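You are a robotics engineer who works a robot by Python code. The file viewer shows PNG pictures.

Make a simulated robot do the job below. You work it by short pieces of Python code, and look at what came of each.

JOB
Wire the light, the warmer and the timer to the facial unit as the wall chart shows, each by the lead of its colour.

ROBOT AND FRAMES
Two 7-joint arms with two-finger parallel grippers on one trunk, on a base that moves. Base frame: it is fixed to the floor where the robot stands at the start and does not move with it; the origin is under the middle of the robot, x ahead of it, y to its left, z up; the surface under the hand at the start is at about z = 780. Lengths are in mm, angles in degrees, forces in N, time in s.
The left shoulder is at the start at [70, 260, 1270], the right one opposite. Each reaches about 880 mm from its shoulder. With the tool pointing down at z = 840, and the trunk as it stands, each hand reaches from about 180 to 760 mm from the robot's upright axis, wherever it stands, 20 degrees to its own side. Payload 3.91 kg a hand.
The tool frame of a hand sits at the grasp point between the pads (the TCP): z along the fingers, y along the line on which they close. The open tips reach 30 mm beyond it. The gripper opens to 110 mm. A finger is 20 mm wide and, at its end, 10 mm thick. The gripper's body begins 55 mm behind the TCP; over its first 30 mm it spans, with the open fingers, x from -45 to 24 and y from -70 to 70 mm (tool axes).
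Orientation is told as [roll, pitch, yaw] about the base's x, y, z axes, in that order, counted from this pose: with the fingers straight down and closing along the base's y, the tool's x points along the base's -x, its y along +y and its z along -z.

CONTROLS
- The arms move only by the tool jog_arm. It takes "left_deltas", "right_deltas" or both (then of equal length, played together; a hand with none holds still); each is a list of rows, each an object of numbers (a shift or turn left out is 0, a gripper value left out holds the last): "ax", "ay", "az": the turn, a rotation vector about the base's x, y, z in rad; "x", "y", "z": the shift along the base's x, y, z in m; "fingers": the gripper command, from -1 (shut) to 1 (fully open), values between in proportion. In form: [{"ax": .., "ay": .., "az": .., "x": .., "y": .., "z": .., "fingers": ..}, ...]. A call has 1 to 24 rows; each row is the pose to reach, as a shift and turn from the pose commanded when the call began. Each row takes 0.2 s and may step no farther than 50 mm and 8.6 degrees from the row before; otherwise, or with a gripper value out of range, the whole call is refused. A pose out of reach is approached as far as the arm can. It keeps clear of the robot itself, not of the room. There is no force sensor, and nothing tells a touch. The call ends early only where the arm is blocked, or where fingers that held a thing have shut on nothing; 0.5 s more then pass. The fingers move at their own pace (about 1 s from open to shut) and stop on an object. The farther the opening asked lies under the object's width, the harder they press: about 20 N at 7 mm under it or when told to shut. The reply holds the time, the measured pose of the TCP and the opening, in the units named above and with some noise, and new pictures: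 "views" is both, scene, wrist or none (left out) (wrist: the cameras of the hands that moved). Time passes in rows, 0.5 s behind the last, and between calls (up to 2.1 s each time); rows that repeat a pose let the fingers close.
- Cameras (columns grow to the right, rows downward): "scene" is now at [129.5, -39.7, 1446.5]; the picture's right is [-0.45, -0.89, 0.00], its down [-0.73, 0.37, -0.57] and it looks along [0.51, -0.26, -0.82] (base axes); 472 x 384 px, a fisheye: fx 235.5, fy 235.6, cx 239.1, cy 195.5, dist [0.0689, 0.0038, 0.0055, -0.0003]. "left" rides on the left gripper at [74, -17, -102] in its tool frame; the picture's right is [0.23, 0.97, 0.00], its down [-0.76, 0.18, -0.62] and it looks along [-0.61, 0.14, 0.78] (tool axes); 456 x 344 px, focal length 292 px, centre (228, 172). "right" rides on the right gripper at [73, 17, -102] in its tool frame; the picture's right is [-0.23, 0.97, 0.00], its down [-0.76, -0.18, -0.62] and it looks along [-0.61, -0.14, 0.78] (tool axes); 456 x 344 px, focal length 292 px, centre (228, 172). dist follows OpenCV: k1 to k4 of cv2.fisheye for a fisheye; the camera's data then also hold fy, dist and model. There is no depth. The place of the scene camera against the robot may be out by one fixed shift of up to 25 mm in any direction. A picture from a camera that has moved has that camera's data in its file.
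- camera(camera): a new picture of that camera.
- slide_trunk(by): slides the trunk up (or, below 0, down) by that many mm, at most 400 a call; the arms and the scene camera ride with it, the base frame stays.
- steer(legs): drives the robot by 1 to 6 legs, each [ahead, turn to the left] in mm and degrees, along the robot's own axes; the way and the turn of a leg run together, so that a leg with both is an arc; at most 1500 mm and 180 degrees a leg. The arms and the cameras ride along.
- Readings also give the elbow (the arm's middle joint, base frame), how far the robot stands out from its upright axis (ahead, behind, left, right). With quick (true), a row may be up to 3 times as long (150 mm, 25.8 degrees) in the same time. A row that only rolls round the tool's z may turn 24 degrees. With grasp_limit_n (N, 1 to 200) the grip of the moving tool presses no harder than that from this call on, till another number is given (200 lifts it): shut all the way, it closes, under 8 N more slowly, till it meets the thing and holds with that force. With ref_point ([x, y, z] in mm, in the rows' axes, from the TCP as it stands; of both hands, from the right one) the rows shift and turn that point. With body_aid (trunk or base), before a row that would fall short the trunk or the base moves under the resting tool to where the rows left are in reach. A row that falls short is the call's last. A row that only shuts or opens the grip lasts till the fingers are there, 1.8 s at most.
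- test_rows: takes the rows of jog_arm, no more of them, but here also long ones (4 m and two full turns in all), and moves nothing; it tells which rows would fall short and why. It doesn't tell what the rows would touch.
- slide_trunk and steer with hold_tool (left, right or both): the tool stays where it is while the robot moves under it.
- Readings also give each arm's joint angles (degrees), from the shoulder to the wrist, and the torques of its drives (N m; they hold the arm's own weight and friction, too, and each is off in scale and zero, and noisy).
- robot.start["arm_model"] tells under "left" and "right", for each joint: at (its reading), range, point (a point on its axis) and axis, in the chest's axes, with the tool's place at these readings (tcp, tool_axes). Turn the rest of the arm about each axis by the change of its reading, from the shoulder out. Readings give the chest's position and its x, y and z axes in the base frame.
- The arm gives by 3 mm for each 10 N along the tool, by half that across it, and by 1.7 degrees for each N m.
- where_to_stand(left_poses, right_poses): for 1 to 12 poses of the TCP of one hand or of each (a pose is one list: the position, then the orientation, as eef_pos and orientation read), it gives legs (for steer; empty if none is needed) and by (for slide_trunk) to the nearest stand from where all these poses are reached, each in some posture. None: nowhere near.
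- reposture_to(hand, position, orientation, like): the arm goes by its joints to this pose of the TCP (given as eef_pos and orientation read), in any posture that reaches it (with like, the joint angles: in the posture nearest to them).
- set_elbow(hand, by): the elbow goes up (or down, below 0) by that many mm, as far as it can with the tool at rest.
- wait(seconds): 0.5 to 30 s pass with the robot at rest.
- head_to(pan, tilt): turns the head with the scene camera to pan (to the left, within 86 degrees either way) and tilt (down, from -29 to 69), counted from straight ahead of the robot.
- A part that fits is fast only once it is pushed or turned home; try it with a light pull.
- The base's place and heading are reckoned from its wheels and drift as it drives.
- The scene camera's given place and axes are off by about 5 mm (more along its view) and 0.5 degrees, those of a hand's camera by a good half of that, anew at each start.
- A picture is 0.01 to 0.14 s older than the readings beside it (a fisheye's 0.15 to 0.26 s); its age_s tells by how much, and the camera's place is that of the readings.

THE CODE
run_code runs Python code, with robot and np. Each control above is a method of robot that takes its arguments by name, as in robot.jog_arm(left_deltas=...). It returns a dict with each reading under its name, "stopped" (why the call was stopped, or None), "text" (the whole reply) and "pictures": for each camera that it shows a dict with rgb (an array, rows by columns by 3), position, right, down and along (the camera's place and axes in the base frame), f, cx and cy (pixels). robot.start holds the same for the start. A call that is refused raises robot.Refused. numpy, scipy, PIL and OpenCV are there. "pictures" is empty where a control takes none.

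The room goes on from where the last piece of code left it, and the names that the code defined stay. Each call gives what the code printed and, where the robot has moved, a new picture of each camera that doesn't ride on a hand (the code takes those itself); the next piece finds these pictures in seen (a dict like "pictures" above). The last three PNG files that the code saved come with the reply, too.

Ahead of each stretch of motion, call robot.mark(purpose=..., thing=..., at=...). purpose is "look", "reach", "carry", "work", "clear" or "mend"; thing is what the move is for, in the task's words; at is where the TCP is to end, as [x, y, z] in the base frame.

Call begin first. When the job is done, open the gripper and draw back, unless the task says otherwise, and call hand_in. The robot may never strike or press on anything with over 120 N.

Request:
begin()

```text
The code runs in /workdir/runs/start0.
t: 0.0
left_eef_pos: [560.6, 401.5, 1050.4]
left_orientation: [0.0, -0.1, 0.0]
left_finger_gap: 110.1
left_joint angles: [105.1, 45.2, -108.0, 85.7, -83.6, 11.1, 129.4]
left_joint torques: [28.35, -4.34, 9.06, -0.87, 0.12, 0.02, 0.02]
left_elbow: [348.7, 506.9, 1337.5]
right_eef_pos: [421.2, -485.8, 1102.1]
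right_orientation: [0.0, 0.0, 0.0]
right_finger_gap: 109.9
right_joint angles: [-29.8, 124.4, 20.1, 114.5, -64.4, 20.8, 134.3]
right_joint torques: [12.97, 11.91, 6.45, -2.51, 0.04, -0.03, -0.08]
right_elbow: [204.8, -566.2, 1447.6]
trunk travel left (down, up): [-780.0, 160.0]
robot x, y, heading: [1.4, 0.3, 0.2]
stands out: [614.0, 284.0, 586.0, 650.0]
chest position: [0.6, 0.3, 1270.3]
chest axes: [[1.0, 0.0, -0.0002], [0.0, 1.0, 0.0], [0.0002, 0.0, 1.0]]
head pan, tilt: [-26.5, 54.9]
at 0 s; pictures: scene
```

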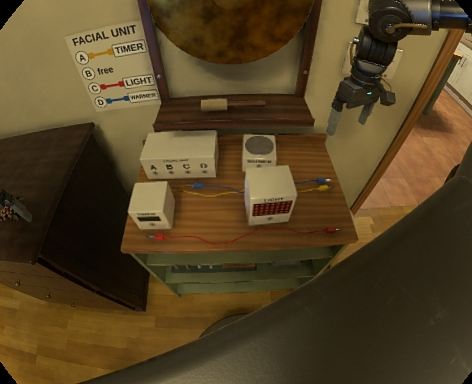

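```python
from PIL import Image
import cv2, json
s=robot.start
print(s.keys())
for k,v in s.items():
    if k not in('pictures','text'): print(k,v)
def show(p,name,box=None,sc=3):
    im=Image.fromarray(np.asarray(p['rgb']).astype(np.uint8))
    if box: im=im.crop(box)
    im=im.resize((int(im.width*sc),int(im.height*sc)),Image.BICUBIC); im.save(name)
p0=s['pictures']['scene']
print({k:v for k,v in p0.items() if k!='rgb'})
show(p0,'a.png',(110,110,370,270),5)
show(p0,'b.png',(55,10,185,120),7)
r=robot.camera(camera='right')
show(r['pictures']['right'],'c.png',None,2)
```

```text
dict_keys(['stopped', 'text', 't', 'left_eef_pos', 'left_orientation', 'left_finger_gap', 'left_joint angles', 'left_joint torques', 'left_elbow', 'right_eef_pos', 'right_orientation', 'right_finger_gap', 'right_joint angles', 'right_joint torques', 'right_elbow', 'trunk travel left (down, up)', 'robot x, y, heading', 'stands out', 'chest position', 'chest axes', 'head pan, tilt', 'pictures', 'arm_model'])
stopped None
t 0.0
left_eef_pos [560.6, 401.5, 1050.4]
left_orientation [0.0, -0.1, 0.0]
left_finger_gap 110.1
left_joint angles [105.1, 45.2, -108.0, 85.7, -83.6, 11.1, 129.4]
left_joint torques [28.35, -4.34, 9.06, -0.87, 0.12, 0.02, 0.02]
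left_elbow [348.7, 506.9, 1337.5]
right_eef_pos [421.2, -485.8, 1102.1]
right_orientation [0.0, 0.0, 0.0]
right_finger_gap 109.9
right_joint angles [-29.8, 124.4, 20.1, 114.5, -64.4, 20.8, 134.3]
right_joint torques [12.97, 11.91, 6.45, -2.51, 0.04, -0.03, -0.08]
right_elbow [204.8, -566.2, 1447.6]
trunk travel left (down, up) [-780.0, 160.0]
robot x, y, heading [1.4, 0.3, 0.2]
stands out [614.0, 284.0, 586.0, 650.0]
chest position [0.6, 0.3, 1270.3]
chest axes [[1.0, 0.0, -0.0002], [0.0, 1.0, 0.0], [0.0002, 0.0, 1.0]]
head pan, tilt [-26.5, 54.9]
arm_model {'left': {'at': [105.09, 45.23, -108.0, 85.68, -83.65, 11.07, 129.4], 'range': [[-66.0, 170.0], [-23.0, 147.0], [-147.0, 147.0], [2.0, 144.0], [-84.0, 84.0], [-115.0, 115.0], [-172.0, 172.0]], 'point': [[69.8, 187.8, 0.1], [69.8, 260.2, 0.1], [147.0, 340.8, 20.9], [349.8, 508.1, 65.7], [550.5, 389.0, 46.5], [559.9, 400.5, -29.6], [559.9, 400.5, -84.6]], 'axis': [[0.0, -1.0, 0.0], [-0.2605, 0.0, 0.9655], [-0.6799, -0.71, -0.1834], [0.0359, 0.2176, -0.9754], [-0.6229, -0.7583, -0.1921], [-0.7727, 0.6348, -0.0003], [-0.0003, 0.0001, 1.0]], 'slides': [False, False, False, False, False, False, False], 'tcp': [560.0, 400.5, -219.6], 'tool_axes': [[-1.0, 0.0001, -0.0003], [0.0001, 1.0, -0.0001], [0.0003, -0.0001, -1.0]]}, 'right': {'at': [-29.8, 124.43, 20.12, 114.54, -64.4, 20.77, 134.3], 'range': [[-66.0, 170.0], [-23.0, 147.0], [-147.0, 147.0], [2.0, 144.0], [-84.0, 84.0], [-115.0, 115.0], [-172.0, 172.0]], 'point': [[69.8, -187.7, 0.1], [69.8, -260.1, 0.1], [101.7, -353.7, 55.8], [205.7, -566.2, 178.9], [400.7, -466.4, 96.1], [419.9, -486.1, 23.7], [419.9, -486.1, -31.3]], 'axis': [[0.0, -1.0, 0.0], [-0.8678, 0.0, 0.4969], [0.2809, -0.8248, 0.4907], [0.0863, 0.5309, 0.843], [0.6525, -0.6696, 0.3549], [0.7162, 0.6979, -0.0002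], [0.0001, -0.0004, -1.0]], 'slides': [False, False, False, False, False, False, False], 'tcp': [419.9, -486.2, -166.3], 'tool_axes': [[-1.0, 0.0008, -0.0001], [0.0008, 1.0, -0.0004], [0.0001, -0.0004, -1.0]]}}
{'position': array([ 129.5,  -39.7, 1446.5]), 'right': array([-0.447 , -0.8945,  0.    ]), 'down': array([-0.7321,  0.3658, -0.5747]), 'along': array([ 0.5141, -0.2569, -0.8184]), 'f': 235.5, 'cx': 239.1, 'cy': 195.5, 'fy': 235.6, 'dist': array([ 0.0689,  0.0038,  0.0055, -0.0003]), 'model': 'fisheye', 'age_s': 0.237}
at 0 s; pictures: a.png, b.png, c.png
```

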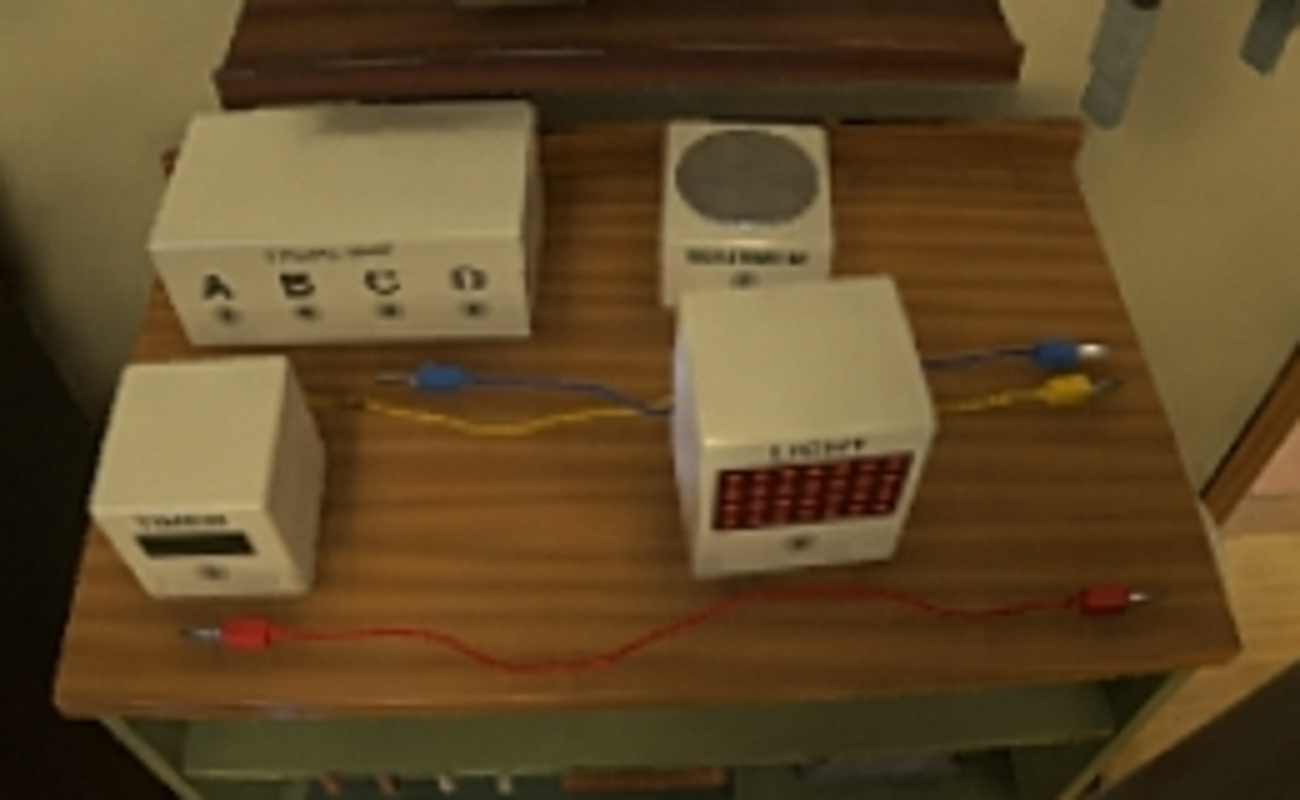

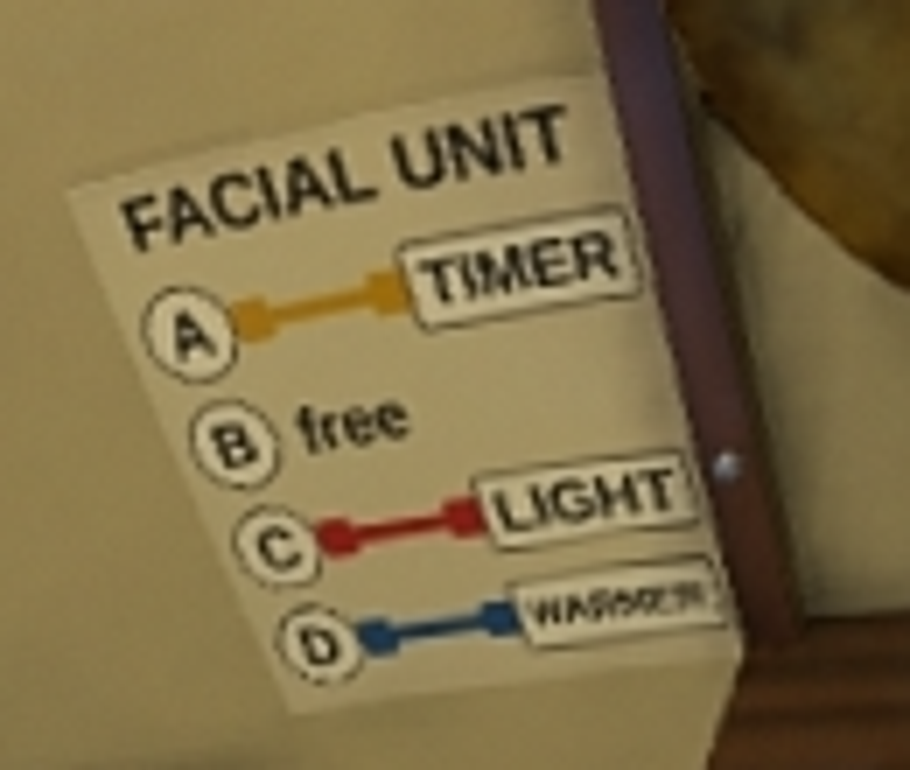

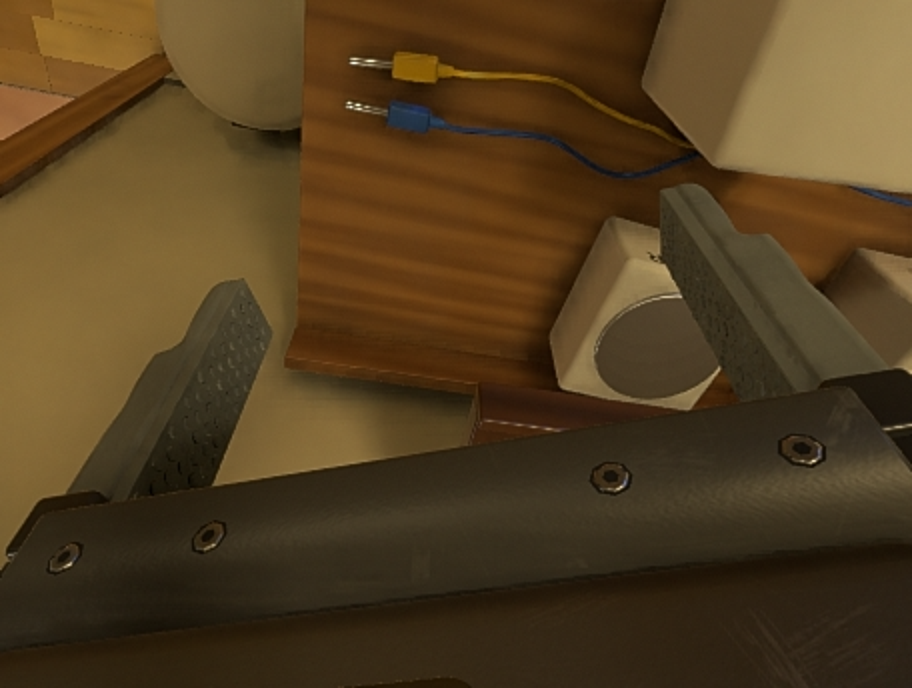

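```python
from scipy.spatial.transform import Rotation as Rot
def ray(p,u,v):
    x=(u-p['cx'])/p['f']; y=(v-p['cy'])/p.get('fy',p['f'])
    if p.get('model')=='fisheye':
        td=np.hypot(x,y); k=p['dist']; t=td
        for _ in range(20):
            t=td/(1+k[0]*t**2+k[1]*t**4+k[2]*t**6+k[3]*t**8)
        d=np.array([np.sin(t)*x/max(td,1e-9),np.sin(t)*y/max(td,1e-9),np.cos(t)])
    else:
        d=np.array([x,y,1.]); d/=np.linalg.norm(d)
    return d[0]*np.array(p['right'])+d[1]*np.array(p['down'])+d[2]*np.array(p['along'])
def onz(p,u,v,z):
    d=ray(p,u,v); o=np.array(p['position']); return o+d*(z-o[2])/d[2]
def proj(p,P):
    q=np.array(P,float)-np.array(p['position'])
    x,y,z=q@np.array(p['right']),q@np.array(p['down']),q@np.array(p['along'])
    if p.get('model')=='fisheye':
        r=np.hypot(x,y); t=np.arctan2(r,z); k=p['dist']; td=t*(1+k[0]*t**2+k[1]*t**4+k[2]*t**6+k[3]*t**8)
        return np.array([p['cx']+p['f']*td*x/r,p['cy']+p['fy']*td*y/r])
    return np.array([p['cx']+p['f']*x/z,p['cy']+p['f']*y/z])
def tri(obs):
    A=np.zeros((3,3));b=np.zeros(3)
    for p,u,v in obs:
        d=ray(p,u,v);M=np.eye(3)-np.outer(d,d);A+=M;b+=M@np.array(p['position'])
    P=np.linalg.solve(A,b)
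    return P,[np.round(proj(p,P)-[u,v],2) for p,u,v in obs]
np.set_printoptions(precision=1,suppress=True)
pr0=r['pictures']['right']; print({k:v for k,v in pr0.items() if k!='rgb'})
A=lambda x,y:(110+(x+.5)/5-.5,110+(y+.5)/5-.5)
C=lambda x,y:((x+.5)/2-.5,(y+.5)/2-.5)
print('yellow',tri([(p0,*A(1068,390)),(pr0,*C(415,67))]))
print('blue',tri([(p0,*A(1058,354)),(pr0,*C(409,116))]))
print('corner',tri([(p0,*A(1080,122)),(pr0,*C(287,365))]))
for n,(x,y) in dict(FL=(58,712),FR=(1240,658),BR=(1078,165),BL=(170,180),unitBL=(192,344),unitBR=(530,335),timBL=(147,597),timBR=(305,594),timback=(326,470),lightBL=(697,578),lightBR=(893,560),lightbackL=(672,440),warmBL=(663,305),redL=(247,634),redR=(1103,600),blueL=(440,378),yelL=(330,403)).items():
    print(n,onz(p0,*A(x,y),780))
r=robot.camera(camera='left')
show(r['pictures']['left'],'c.png',None,2)
show(p0,'a.png',None,2.5)
```

```text
{'position': array([ 348.2, -468.2, 1205.8]), 'right': array([ 0.2,  1. , -0. ]), 'down': array([ 0.8, -0.2,  0.6]), 'along': array([ 0.6, -0.1, -0.8]), 'f': 292.2, 'cx': 228.0, 'cy': 172.0, 'age_s': 0.033}
yellow (array([ 429.6, -516.2,  811.7]), [array([-0.6, -0.5]), array([-1.4, -1.9])])
blue (array([ 456.6, -527.4,  815.5]), [array([-0.5, -0.4]), array([-1.1, -1.7])])
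corner (array([ 610.1, -666.4,  858.8]), [array([0.2, 0.5]), array([0.2, 1.3])])
FL [519.4 184.9 780. ]
FR [ 212.2 -513.6  780. ]
BR [ 632.4 -710.4  780. ]
BL [970.6   3.9 780. ]
unitBL [774.4  25.9 780. ]
unitBR [ 662.9 -209.5  780. ]
timBL [575.1 107.4 780. ]
timBR [531.   7. 780.]
timback [616.7 -35.6 780. ]
lightBL [ 430.5 -225.4  780. ]
lightBR [ 384.  -345.4  780. ]
lightbackL [ 532.8 -260.   780. ]
warmBL [ 644.9 -310.3  780. ]
redL [519.8  51.1 780. ]
redR [ 292.9 -454.7  780. ]
blueL [ 655.5 -135.5  780. ]
yelL [670.7 -55.7 780. ]
at 0 s; pictures: c.png, a.png
```

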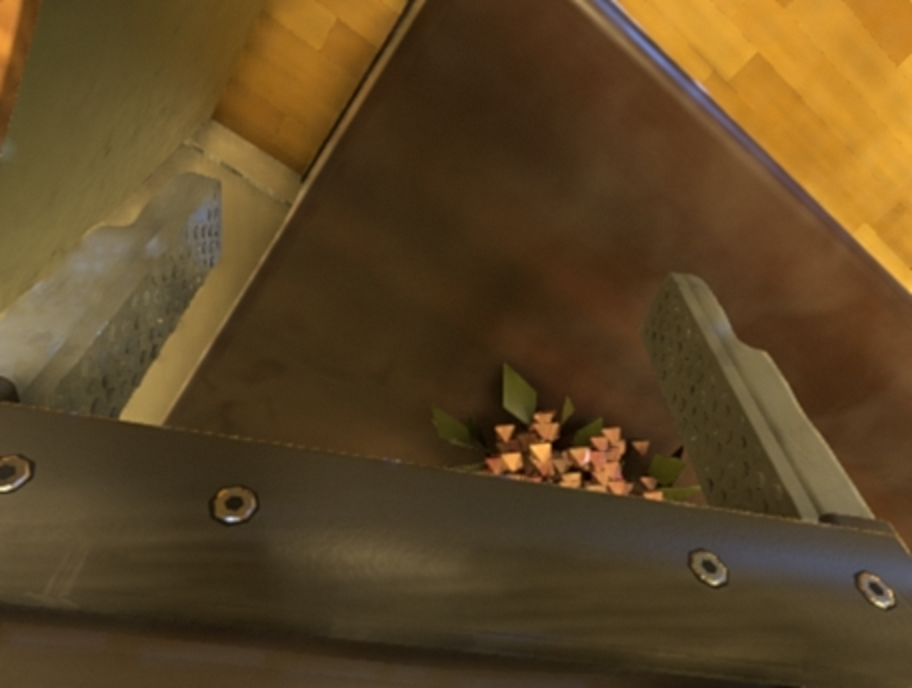

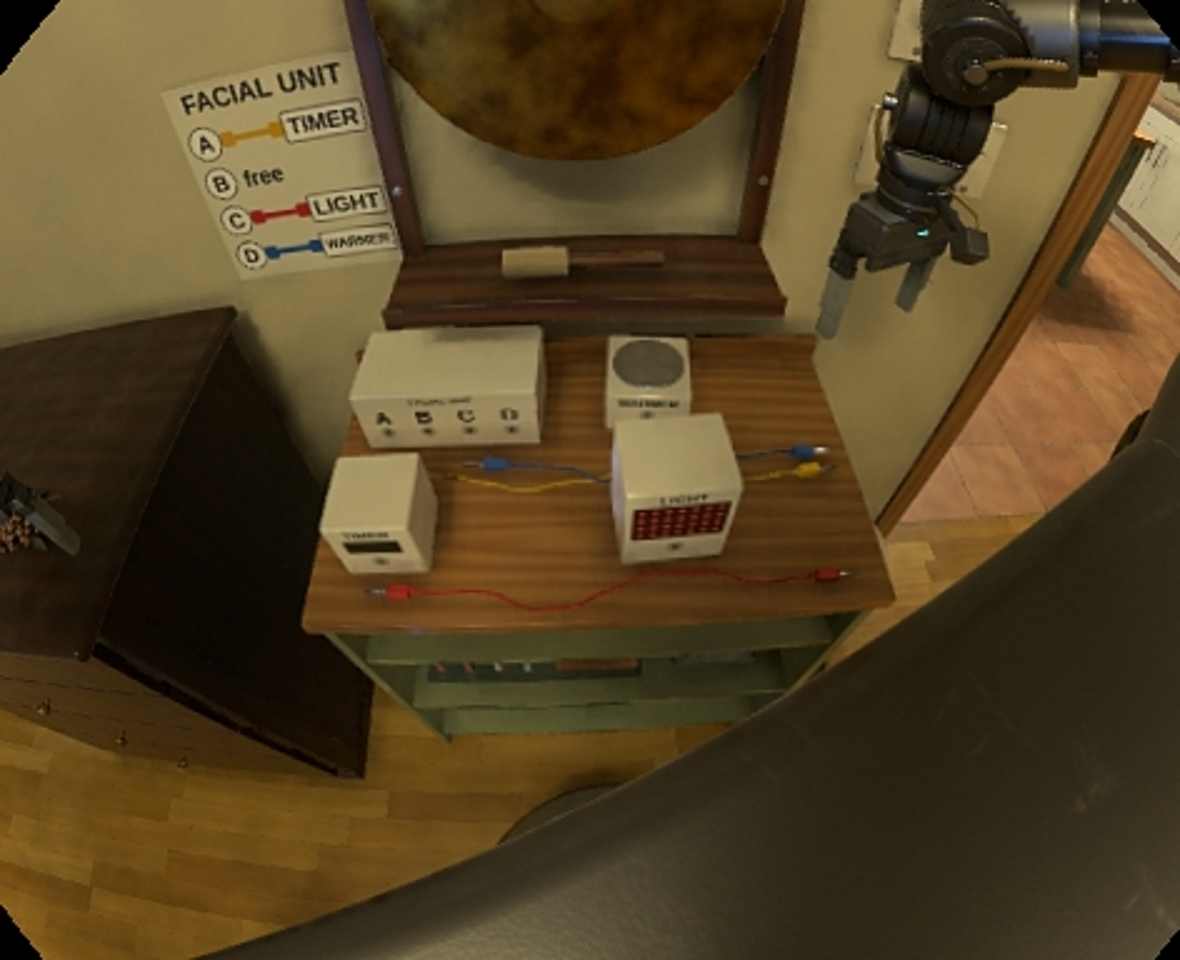

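```python
def avg(cam,n=12):
    ps=[robot.camera(camera=cam)['pictures'][cam] for _ in range(n)]
    p=dict(ps[-1]); p['rgb']=np.mean([q['rgb'].astype(float) for q in ps],0)
    for k in('position','right','down','along'): p[k]=np.mean([q[k] for q in ps],0)
    return p
def show(p,name,box=None,sc=3,gain=1.0,pts=None,grid=0):
    a=np.clip(np.asarray(p['rgb'],float)*gain,0,255).astype(np.float32)
    if box is None: box=(0,0,a.shape[1],a.shape[0])
    a=a[box[1]:box[3],box[0]:box[2]]
    a=np.clip(cv2.resize(a,None,fx=sc,fy=sc,interpolation=cv2.INTER_CUBIC),0,255).astype(np.uint8).copy()
    T=lambda u,v:(int(round((u-box[0]+.5)*sc-.5)),int(round((v-box[1]+.5)*sc-.5)))
    if grid:
        for u in range((box[0]//grid+1)*grid,box[2],grid):
            x,_=T(u,0); cv2.line(a,(x,0),(x,8),(0,255,255),1); cv2.putText(a,str(u),(x-12,20),0,0.4,(0,255,255),1)
            for v in range((box[1]//grid+1)*grid,box[3],grid): cv2.circle(a,T(u,v),1,(0,255,255),-1)
        for v in range((box[1]//grid+1)*grid,box[3],grid):
            _,y=T(0,v); cv2.line(a,(0,y),(8,y),(0,255,255),1); cv2.putText(a,str(v),(10,y+4),0,0.4,(0,255,255),1)
    if pts is not None:
        for P in pts:
            P=np.array(P,float)
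            if P.ndim==1:
                uv=proj(p,P) if len(P)==3 else P
                cv2.drawMarker(a,T(*uv),(0,255,0),cv2.MARKER_CROSS,9,1)
            else:
                for i in range(len(P)-1):
                    L=[T(*proj(p,P[i]+(P[i+1]-P[i])*t)) for t in np.linspace(0,1,6)]
                    for j in range(5): cv2.line(a,L[j],L[j+1],(0,255,0),1)
    Image.fromarray(a).save(name)
S0=avg('scene',16); R0=avg('right',8); L0=avg('left',2)
print(robot.camera(camera='scene')['text'])
show(S0,'a.png',(115,120,245,260),8,1.3,grid=10)
show(S0,'b.png',(230,120,365,255),8,1.3,grid=10)
show(R0,'c.png',(140,0,456,230),4,1.3,grid=20)
print(tri([(S0,8,214),(L0,280,228)]))
```

```text
taken
(array([678.2, 476.3, 974.9]), [array([0.1, 0.5]), array([-0.5,  1.6])])
at 0 s; pictures: a.png, b.png, c.png
```

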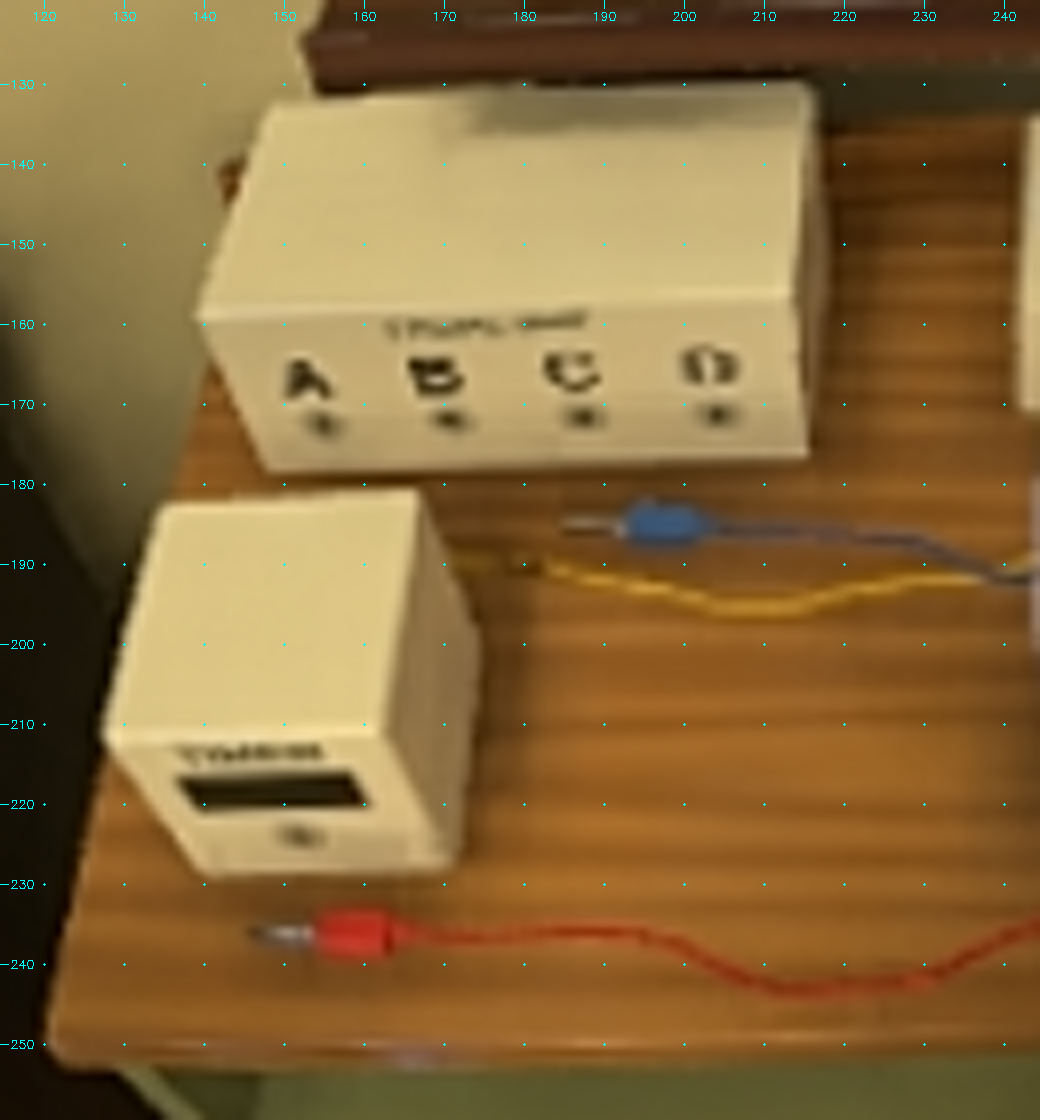

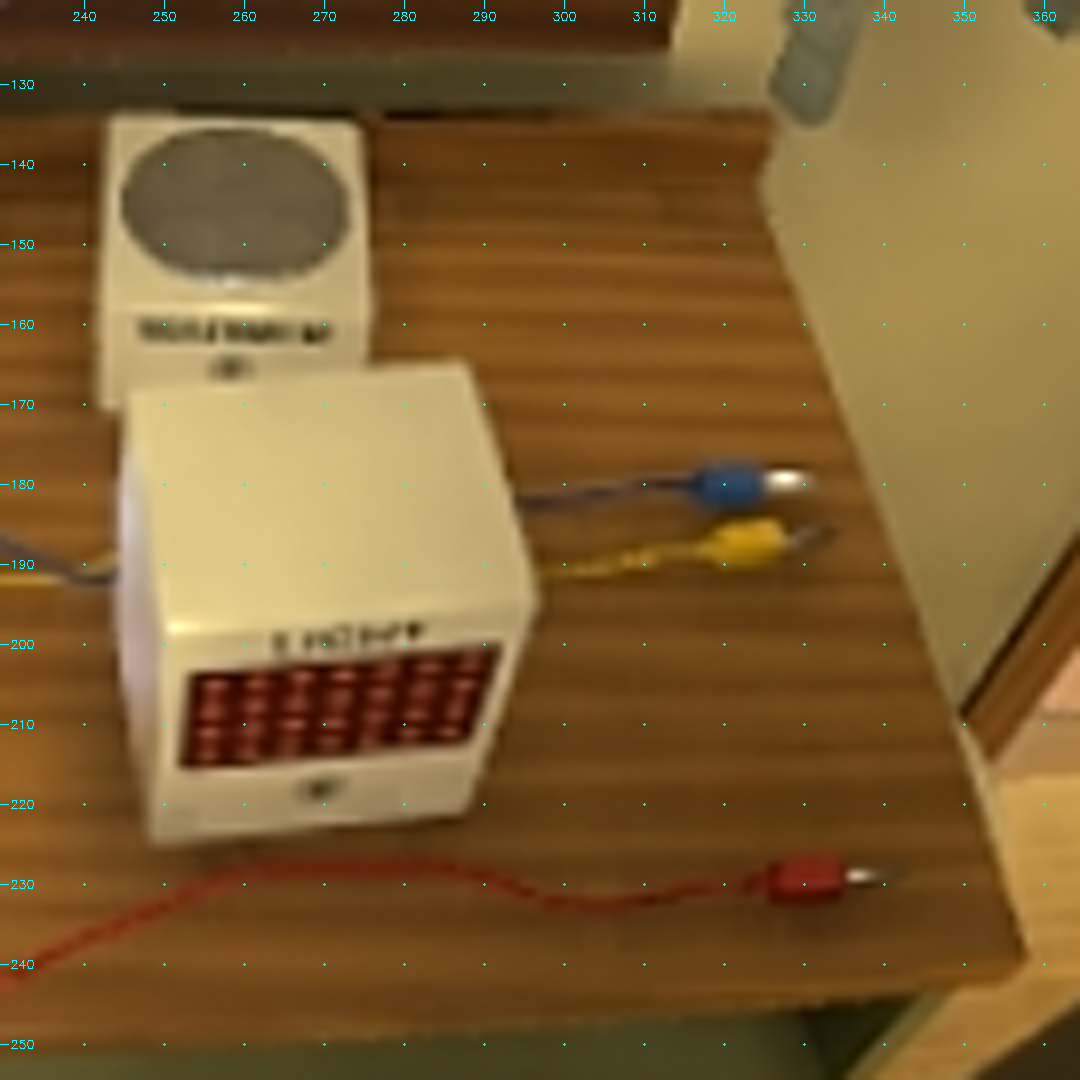

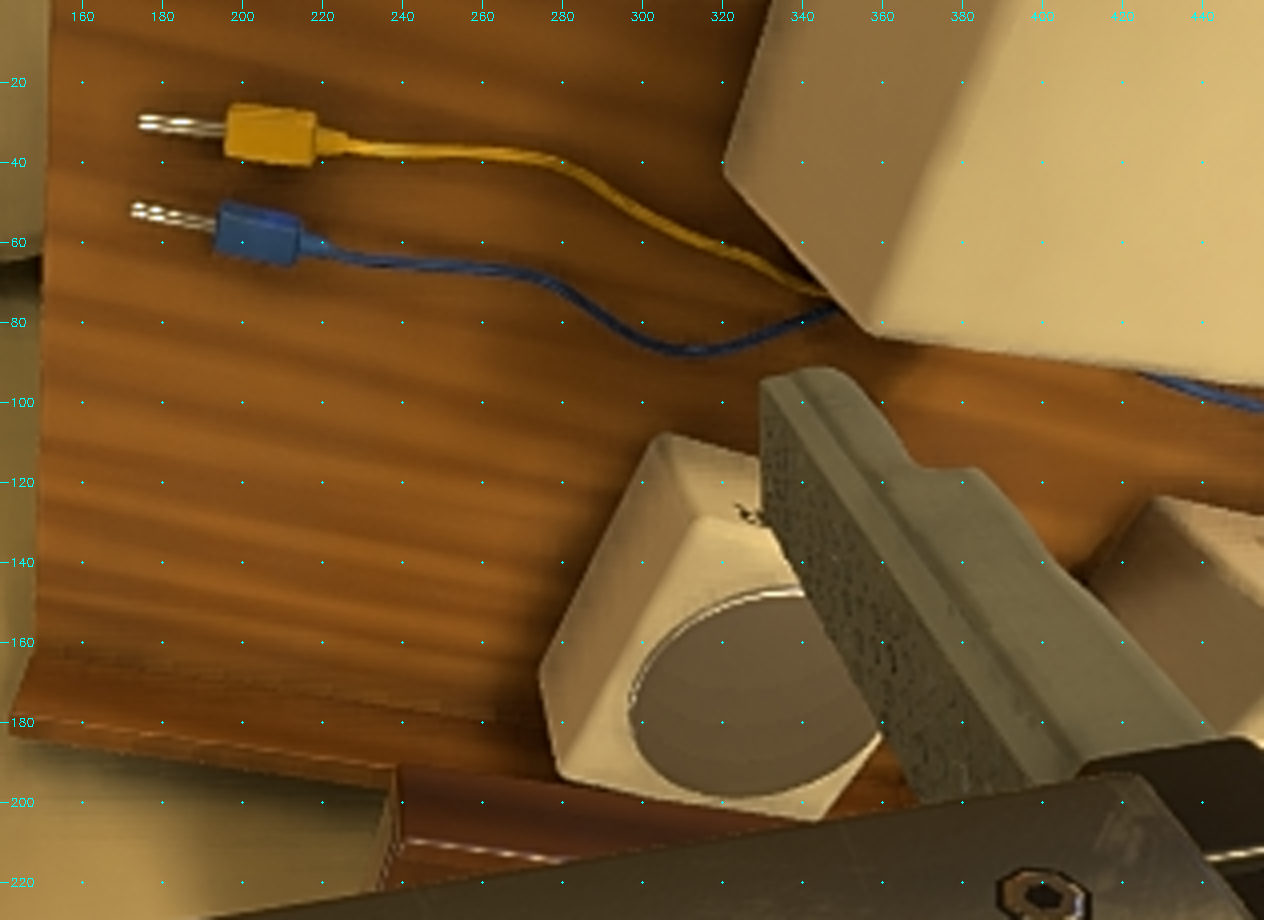

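```python
from scipy.optimize import least_squares
def tool_R(o):
    return Rot.from_euler('xyz',o,degrees=True).as_matrix()@np.diag([-1.,1,-1])
def finger_lines(pos,o,gap):
    R=tool_R(o);L=[]
    for s_ in(1,-1):
        c=[(-10,gap/2,30),(10,gap/2,30),(10,gap/2+10,30),(-10,gap/2+10,30),(-10,gap/2,30)]
        L.append([np.array(pos)+R@np.array([x,s_*y,z]) for x,y,z in c])
    return L
show(S0,'a.png',(310,60,410,150),10,1.3,pts=finger_lines([421.2,-485.8,1102.1],[0,0,0],110)+[R0['position']],grid=10)
pairs=dict(yel=((323.0,187.3),(207,33)),blu=((320.9,180),(204,58)),lightBRtop=((288,164.7),(358,83)),warmFRtop=((275.5,158),(314,129.5)),warmBRtop=((274.5,134.5),(279.5,194)),warmBLtop=((243,134),(344,204.5)),tableBR=((324,143),(147.5,163)),lipBR=((326,133),(142,183.5)),unitFRbot=((215.5,176.5),(429,123.5)))
for k,(a,b) in pairs.items(): print(k,tri([(S0,*a),(R0,*b)]))
print(onz(R0,147.5,163,780),onz(R0,429,123.5,780),onz(R0,207,33,789),onz(R0,196,32.5,789),onz(R0,218,34,789),onz(R0,174,30,789))
```

```text
yel (array([ 429.9, -516.1,  812.4]), [array([-0.4, -0.3]), array([-1. , -1.3])])
blu (array([ 457.6, -527.5,  815.7]), [array([-0.4, -0.3]), array([-0.8, -1.1])])
lightBRtop (array([ 478.7, -374.9,  942.9]), [array([0.2, 0.4]), array([0.4, 1.4])])
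warmFRtop (array([ 571.6, -401.9,  868.3]), [array([0.6, 1.2]), array([1. , 3.3])])
warmBRtop (array([ 675. , -461.6,  871.7]), [array([0.4, 1.2]), array([0.5, 2.9])])
warmBLtop (array([ 733.6, -359.9,  863.8]), [array([0.5, 1.7]), array([0.7, 4. ])])
tableBR (array([ 603. , -666.1,  816.8]), [array([0.1, 0.3]), array([0.2, 0.8])])
lipBR (array([ 609.4, -666.7,  863.7]), [array([0.3, 0.6]), array([0.4, 1.7])])
unitFRbot (array([ 651.1, -206.4,  790.4]), [array([0.4, 0.8]), array([0.5, 1.9])])
[ 625.2 -684.4  780. ] [ 654.8 -201.2  780. ] [ 436.6 -518.1  789. ] [ 432.7 -532.1  789. ] [ 441.1 -504.2  789. ] [ 423.2 -559.4  789. ]
at 0 s; pictures: a.png
```

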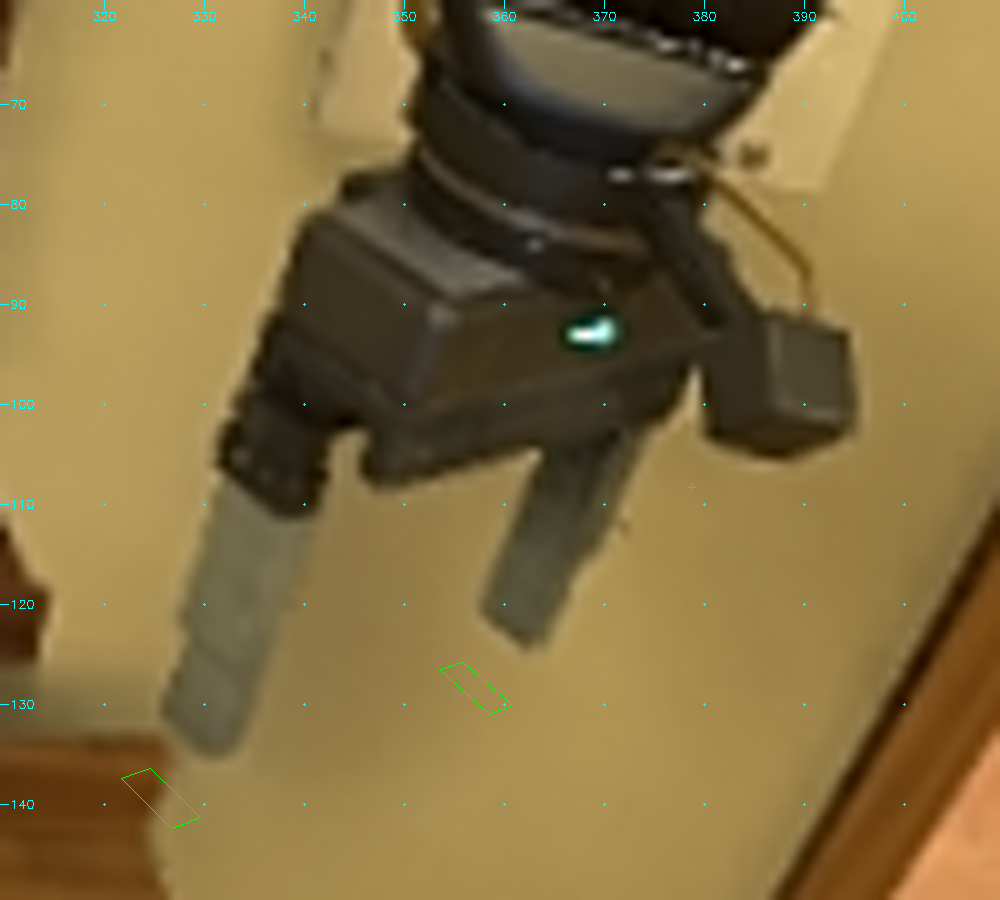

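```python
show(S0,'a.png',(0,170,70,250),10,2.0,pts=finger_lines([560.6,401.5,1050.4],[0,0,0],110),grid=10)
def adj(p,x):
    q=dict(p); R=Rot.from_rotvec(np.radians(x[3:6])).as_matrix()
    q['position']=np.array(p['position'])+x[:3]
    for k in('right','down','along'): q[k]=R@np.array(p[k])
    return q
known=[((431.2,-420.8,1072.1),(325.8,131.3)),((411.2,-420.8,1072.1),(330.8,136.2)),((431.2,-540.8,1072.1),(357.6,120.3)),((411.2,-540.8,1072.1),(362.6,124.9))]
zs=dict(yel=9,blu=9,tableBR=0,unitFRbot=0)
def res(x):
    q=adj(S0,x); r=[]
    for P,uv in known: r+=list((proj(q,P)-uv)/0.5)
    for k,(a,b) in pairs.items():
        P,e=tri([(q,*a),(R0,*b)]); r+=list(e[0]*0+(proj(q,P)-a)/0.4)
        if k in zs: r.append((P[2]-x[6]-zs[k])/4)
    r+=list(x[:3]/15)+list(x[3:6]/0.4)+[(x[6]-780)/10]
    return np.array(r)
f=least_squares(res,np.r_[np.zeros(6),780.],diff_step=None); print(np.round(f.x,2).tolist(),f.fun)
SC=f.x.copy(); S0c=adj(S0,SC)
for k,(a,b) in pairs.items(): print(k,tri([(S0c,*a),(R0,*b)]))
show(S0c,'b.png',(0,170,70,250),10,2.0,pts=finger_lines([560.6,401.5,1050.4],[0,0,0],110),grid=10)
```

```text
[-0.46, 6.46, -22.0, -0.05, -0.42, -0.08, 774.27] [-0.2 -0.2  0.4 -0.1 -0.1  1.   0.2  0.6 -0.4 -0.2 -0.4 -0.6 -0.4  0.1
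 -0.8 -1.1  0.4  0.8 -0.1 -0.2  0.2  0.9 -0.4 -0.3 -0.8 -0.3 -0.2 -0.2
 -0.4  0.9 -0.   0.4 -1.5 -0.1 -1.1 -0.2 -0.6]
yel (array([ 437.6, -519.3,  781.8]), [array([-0.2, -0.1]), array([-0.3, -0.4])])
blu (array([ 467.3, -532.2,  783.6]), [array([-0.2, -0.2]), array([-0.5, -0.6])])
lightBRtop (array([ 484.6, -369.3,  924.4]), [array([-0.3, -0.4]), array([-0.6, -1.5])])
warmFRtop (array([ 581. , -398.7,  847.7]), [array([0.1, 0.3]), array([0.2, 0.8])])
warmBRtop (array([ 688.1, -461.3,  850.9]), [array([-0.1, -0.1]), array([-0.1, -0.2])])
warmBLtop (array([ 742.7, -356.1,  848.4]), [array([0.1, 0.4]), array([0.1, 0.8])])
tableBR (array([ 630.2, -689.2,  771.1]), [array([-0.2, -0.1]), array([-0.3, -0.3])])
lipBR (array([ 638.9, -691.9,  819.1]), [array([-0.1, -0.1]), array([-0.3, -0.2])])
unitFRbot (array([ 655.7, -200.1,  777.7]), [array([-0.1, -0.1]), array([-0.1, -0.3])])
at 0 s; pictures: a.png, b.png
```

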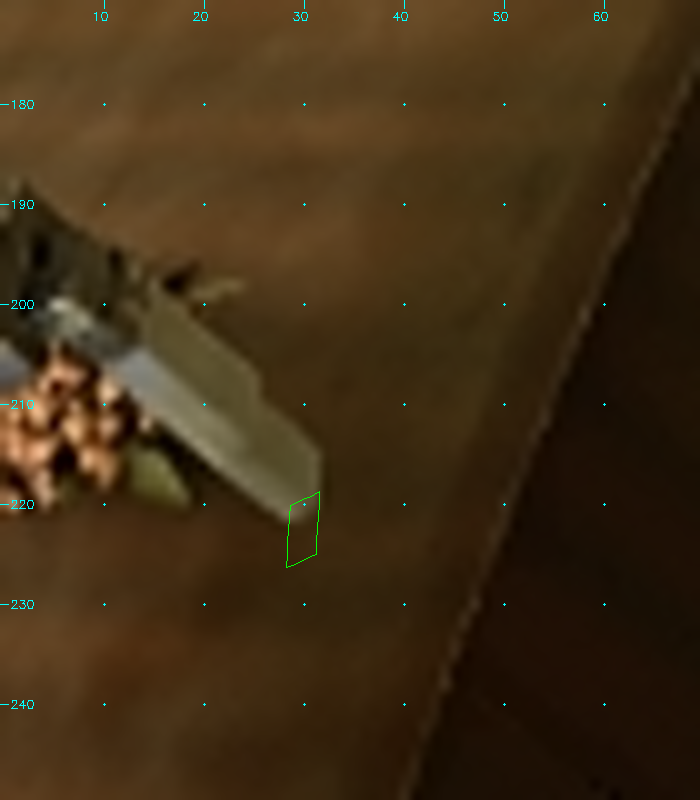

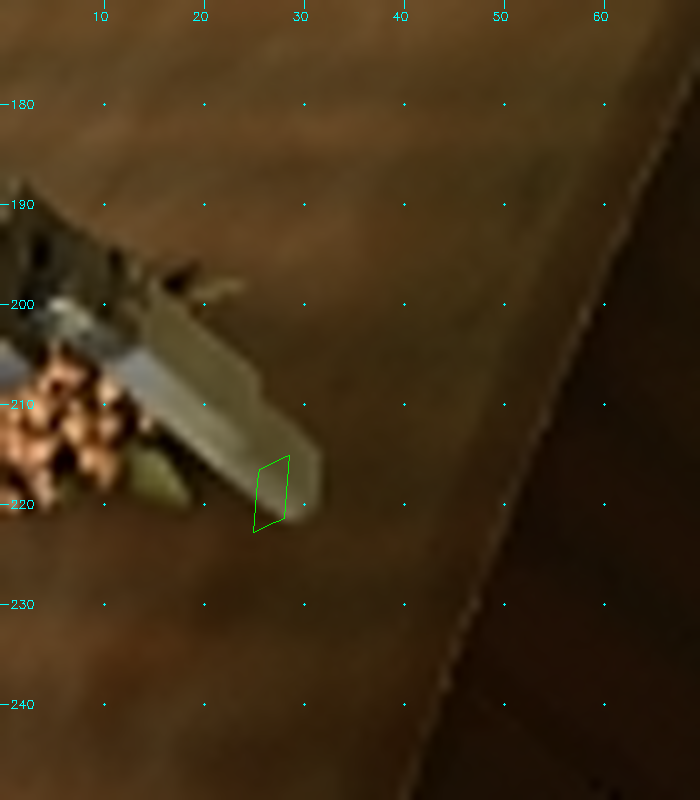

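```python
known+=[((570.6,336.5,1020.4),(32,215.2)),((550.6,336.5,1020.4),(31.6,221.3))]
f=least_squares(res,np.r_[np.zeros(6),780.]); print(np.round(f.x,2).tolist(),f.fun)
SC=f.x.copy(); S0c=adj(S0,SC); ZT=SC[6]
TH=-24
def tab(P): return Rot.from_euler('z',-TH,degrees=True).apply(P)
def above(p,B,uv):
    f=least_squares(lambda z:proj(p,[B[0],B[1],z[0]])-uv,[B[2]+50]); return round(f.x[0]-ZT,1),f.fun
for k,(a,b) in pairs.items(): print(k,tab(tri([(S0c,*a),(R0,*b)])[0]))
for n,b,t,bk in [('unitL',(148.3,178.6),(139,159),(148.5,132.2)),('unitR',(215.5,176.5),(213.5,156.5),(215.5,129.8)),('timL',(139.5,229.5),(127.3,212.5),(134.5,182.5)),('timR',(171,228.3),(162,211.3),(166.5,180.5)),('ligL',(248.7,225.2),(250.3,198.3),(245.3,168)),('ligR',(288,221.2),(297,194.8),(288,164.5)),('warmL',(242,170.8),(242,158),(243,134))]:
    B=onz(S0c,*b,ZT); h,e=above(S0c,B,t); print(n,tab(B),h,e,tab(onz(S0c,*bk,ZT+h)))
for n,uv in dict(FL=(120.5,250),FR=(358,239.5),BR=(324,143)).items(): print(n,tab(onz(S0c,*uv,ZT)))
for n,uv in dict(redL=(158.5,236),redR=(330.3,229.4),blueL=(197.3,185),blueR=(320.9,180),yelR=(323,187.3),yelL=(171,189.5)).items(): print(n,tab(onz(S0c,*uv,ZT+8)))
def onplane(p,uv,P1,P2):
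    n=np.cross(np.array(P2)-P1,[0,0,1]); d=ray(p,*uv); o=np.array(p['position']); return o+d*((P1-o)@n)/(d@n)
U=[onz(S0c,148.3,178.6,ZT),onz(S0c,215.5,176.5,ZT)]
for n,uv in dict(A=(154.9,172.6),B=(170.8,172),C=(187.4,171.5),D=(204.2,171.3)).items(): print(n,tab(onplane(S0c,uv,*U)))
print('T',tab(onplane(S0c,(152,223.8),onz(S0c,139.5,229.5,ZT),onz(S0c,171,228.3,ZT))))
print('L',tab(onplane(S0c,(269.3,218),onz(S0c,248.7,225.2,ZT),onz(S0c,288,221.2,ZT))))
print('shelf',tab(tri([(S0c,313.5,125.5),(R0,238.5,191)])[0]),tab(tri([(S0c,314.5,119),(R0,240,210.5)])[0]))
print('flowers',tri([(S0c,5,213),(L0,280,228)]))
```

```text
[-3.22, 10.2, -15.67, 0.21, -0.39, -0.13, 768.93] [ 0.2 -0.   0.6 -0.1 -0.4  1.1 -0.2  0.5 -0.1 -0.3 -0.2  0.  -0.5 -0.3
 -0.4 -0.7 -0.5  0.1 -0.7 -1.   0.5  0.9 -0.1 -0.1  0.3  1.2 -0.5 -0.4
 -1.  -0.4 -0.3 -0.   0.   0.9 -0.2  0.7 -1.   0.5 -1.  -0.3 -1.1]
yel [ 612.2 -296.6  776.4]
blu [ 645.  -296.3  778.2]
lightBRtop [ 593.8 -138.9  921.9]
warmFRtop [ 695.1 -126.1  843.9]
warmBRtop [ 819.7 -139.9  847.2]
warmBLtop [827.3 -20.1 844.6]
tableBR [ 860.7 -374.7  764.9]
lipBR [ 869.3 -373.4  814.1]
unitFRbot [683.1  88.9 772.5]
unitL [692.7 348.  768.9] 107.8 [ 0.2 -0.1] [836.5 344.3 876.7]
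unitR [686.1  89.2 768.9] 103.6 [-0.6  0.1] [827.6  83.3 872.5]
timL [476.  340.6 768.9] 106.2 [-0.3  0.2] [589.1 341.2 875.1]
timR [478.1 231.8 768.9] 104.8 [ 0. -0.] [591.1 233.7 873.7]
ligL [479.3 -18.4 768.9] 150.2 [-0. -0.] [587.  -12.  919.1]
ligR [ 486.3 -146.7  768.9] 147.3 [-0.1 -0. ] [ 598.3 -141.3  916.2]
warmL [708.6  -9.5 768.9] 68.1 [0.1 0. ] [839.1 -20.3 837. ]
FL [402.6 394.9 768.9]
FR [ 401.3 -371.3  768.9]
BR [ 855.1 -372.8  768.9]
redL [447.4 267.7 776.9]
redR [ 442.3 -279.4  776.9]
blueL [643.8 153.  776.9]
blueR [ 645.1 -297.7  776.9]
yelR [ 611.2 -296.9  776.9]
yelL [629.1 247.4 776.9]
A [691.8 311.4 801.7]
B [690.2 250.2 801.6]
C [688.6 188.4 801.2]
D [687.1 127.3 799.5]
T [477.1 285.1 803.7]
L [482.7 -81.3 802.8]
shelf [ 710.2 -237.   977.2] [ 713.1 -235.5 1001.6]
flowers (array([650.2, 463.1, 999.4]), [array([0. , 0.1]), array([-0.2,  0.3])])
at 0 s; pictures: none, as the robot has not moved
```

```python
def box_lines(pos,R,lo,hi):
    c=lambda i,j,k:np.array(pos)+R@np.array([(lo,hi)[i][0],(lo,hi)[j][1],(lo,hi)[k][2]])
    L=[[c(0,0,k),c(1,0,k),c(1,1,k),c(0,1,k),c(0,0,k)] for k in(0,1)]
    L+=[[c(i,j,0),c(i,j,1)] for i in(0,1) for j in(0,1)]
    return L
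TP=np.array([421.2,-485.8,1102.1]);RT=tool_R([0,0,0])
Rc=np.array([R0['right'],R0['down'],R0['along']]).T
show(S0c,'a.png',(310,0,430,145),8,2.2,grid=10)
show(S0c,'b.png',(310,0,430,145),8,2.2,pts=finger_lines(TP,[0,0,0],110)+box_lines(TP,RT,(-45,-70,-85),(24,70,-55))+box_lines(R0['position'],Rc,(-12,-12,-25),(12,12,0))+[TP+[0,0,135],TP+[0,0,190]])
show(R0,'c.png',None,2.5,2.0,grid=20)
print(tab(onz(S0c,303,96,1000)),tab(onz(S0c,152.5,125,1000)))
```

```text
[ 850.5 -232.3 1000. ] [ 713.   267.7 1000. ]
at 0 s; pictures: a.png, b.png, c.png
```

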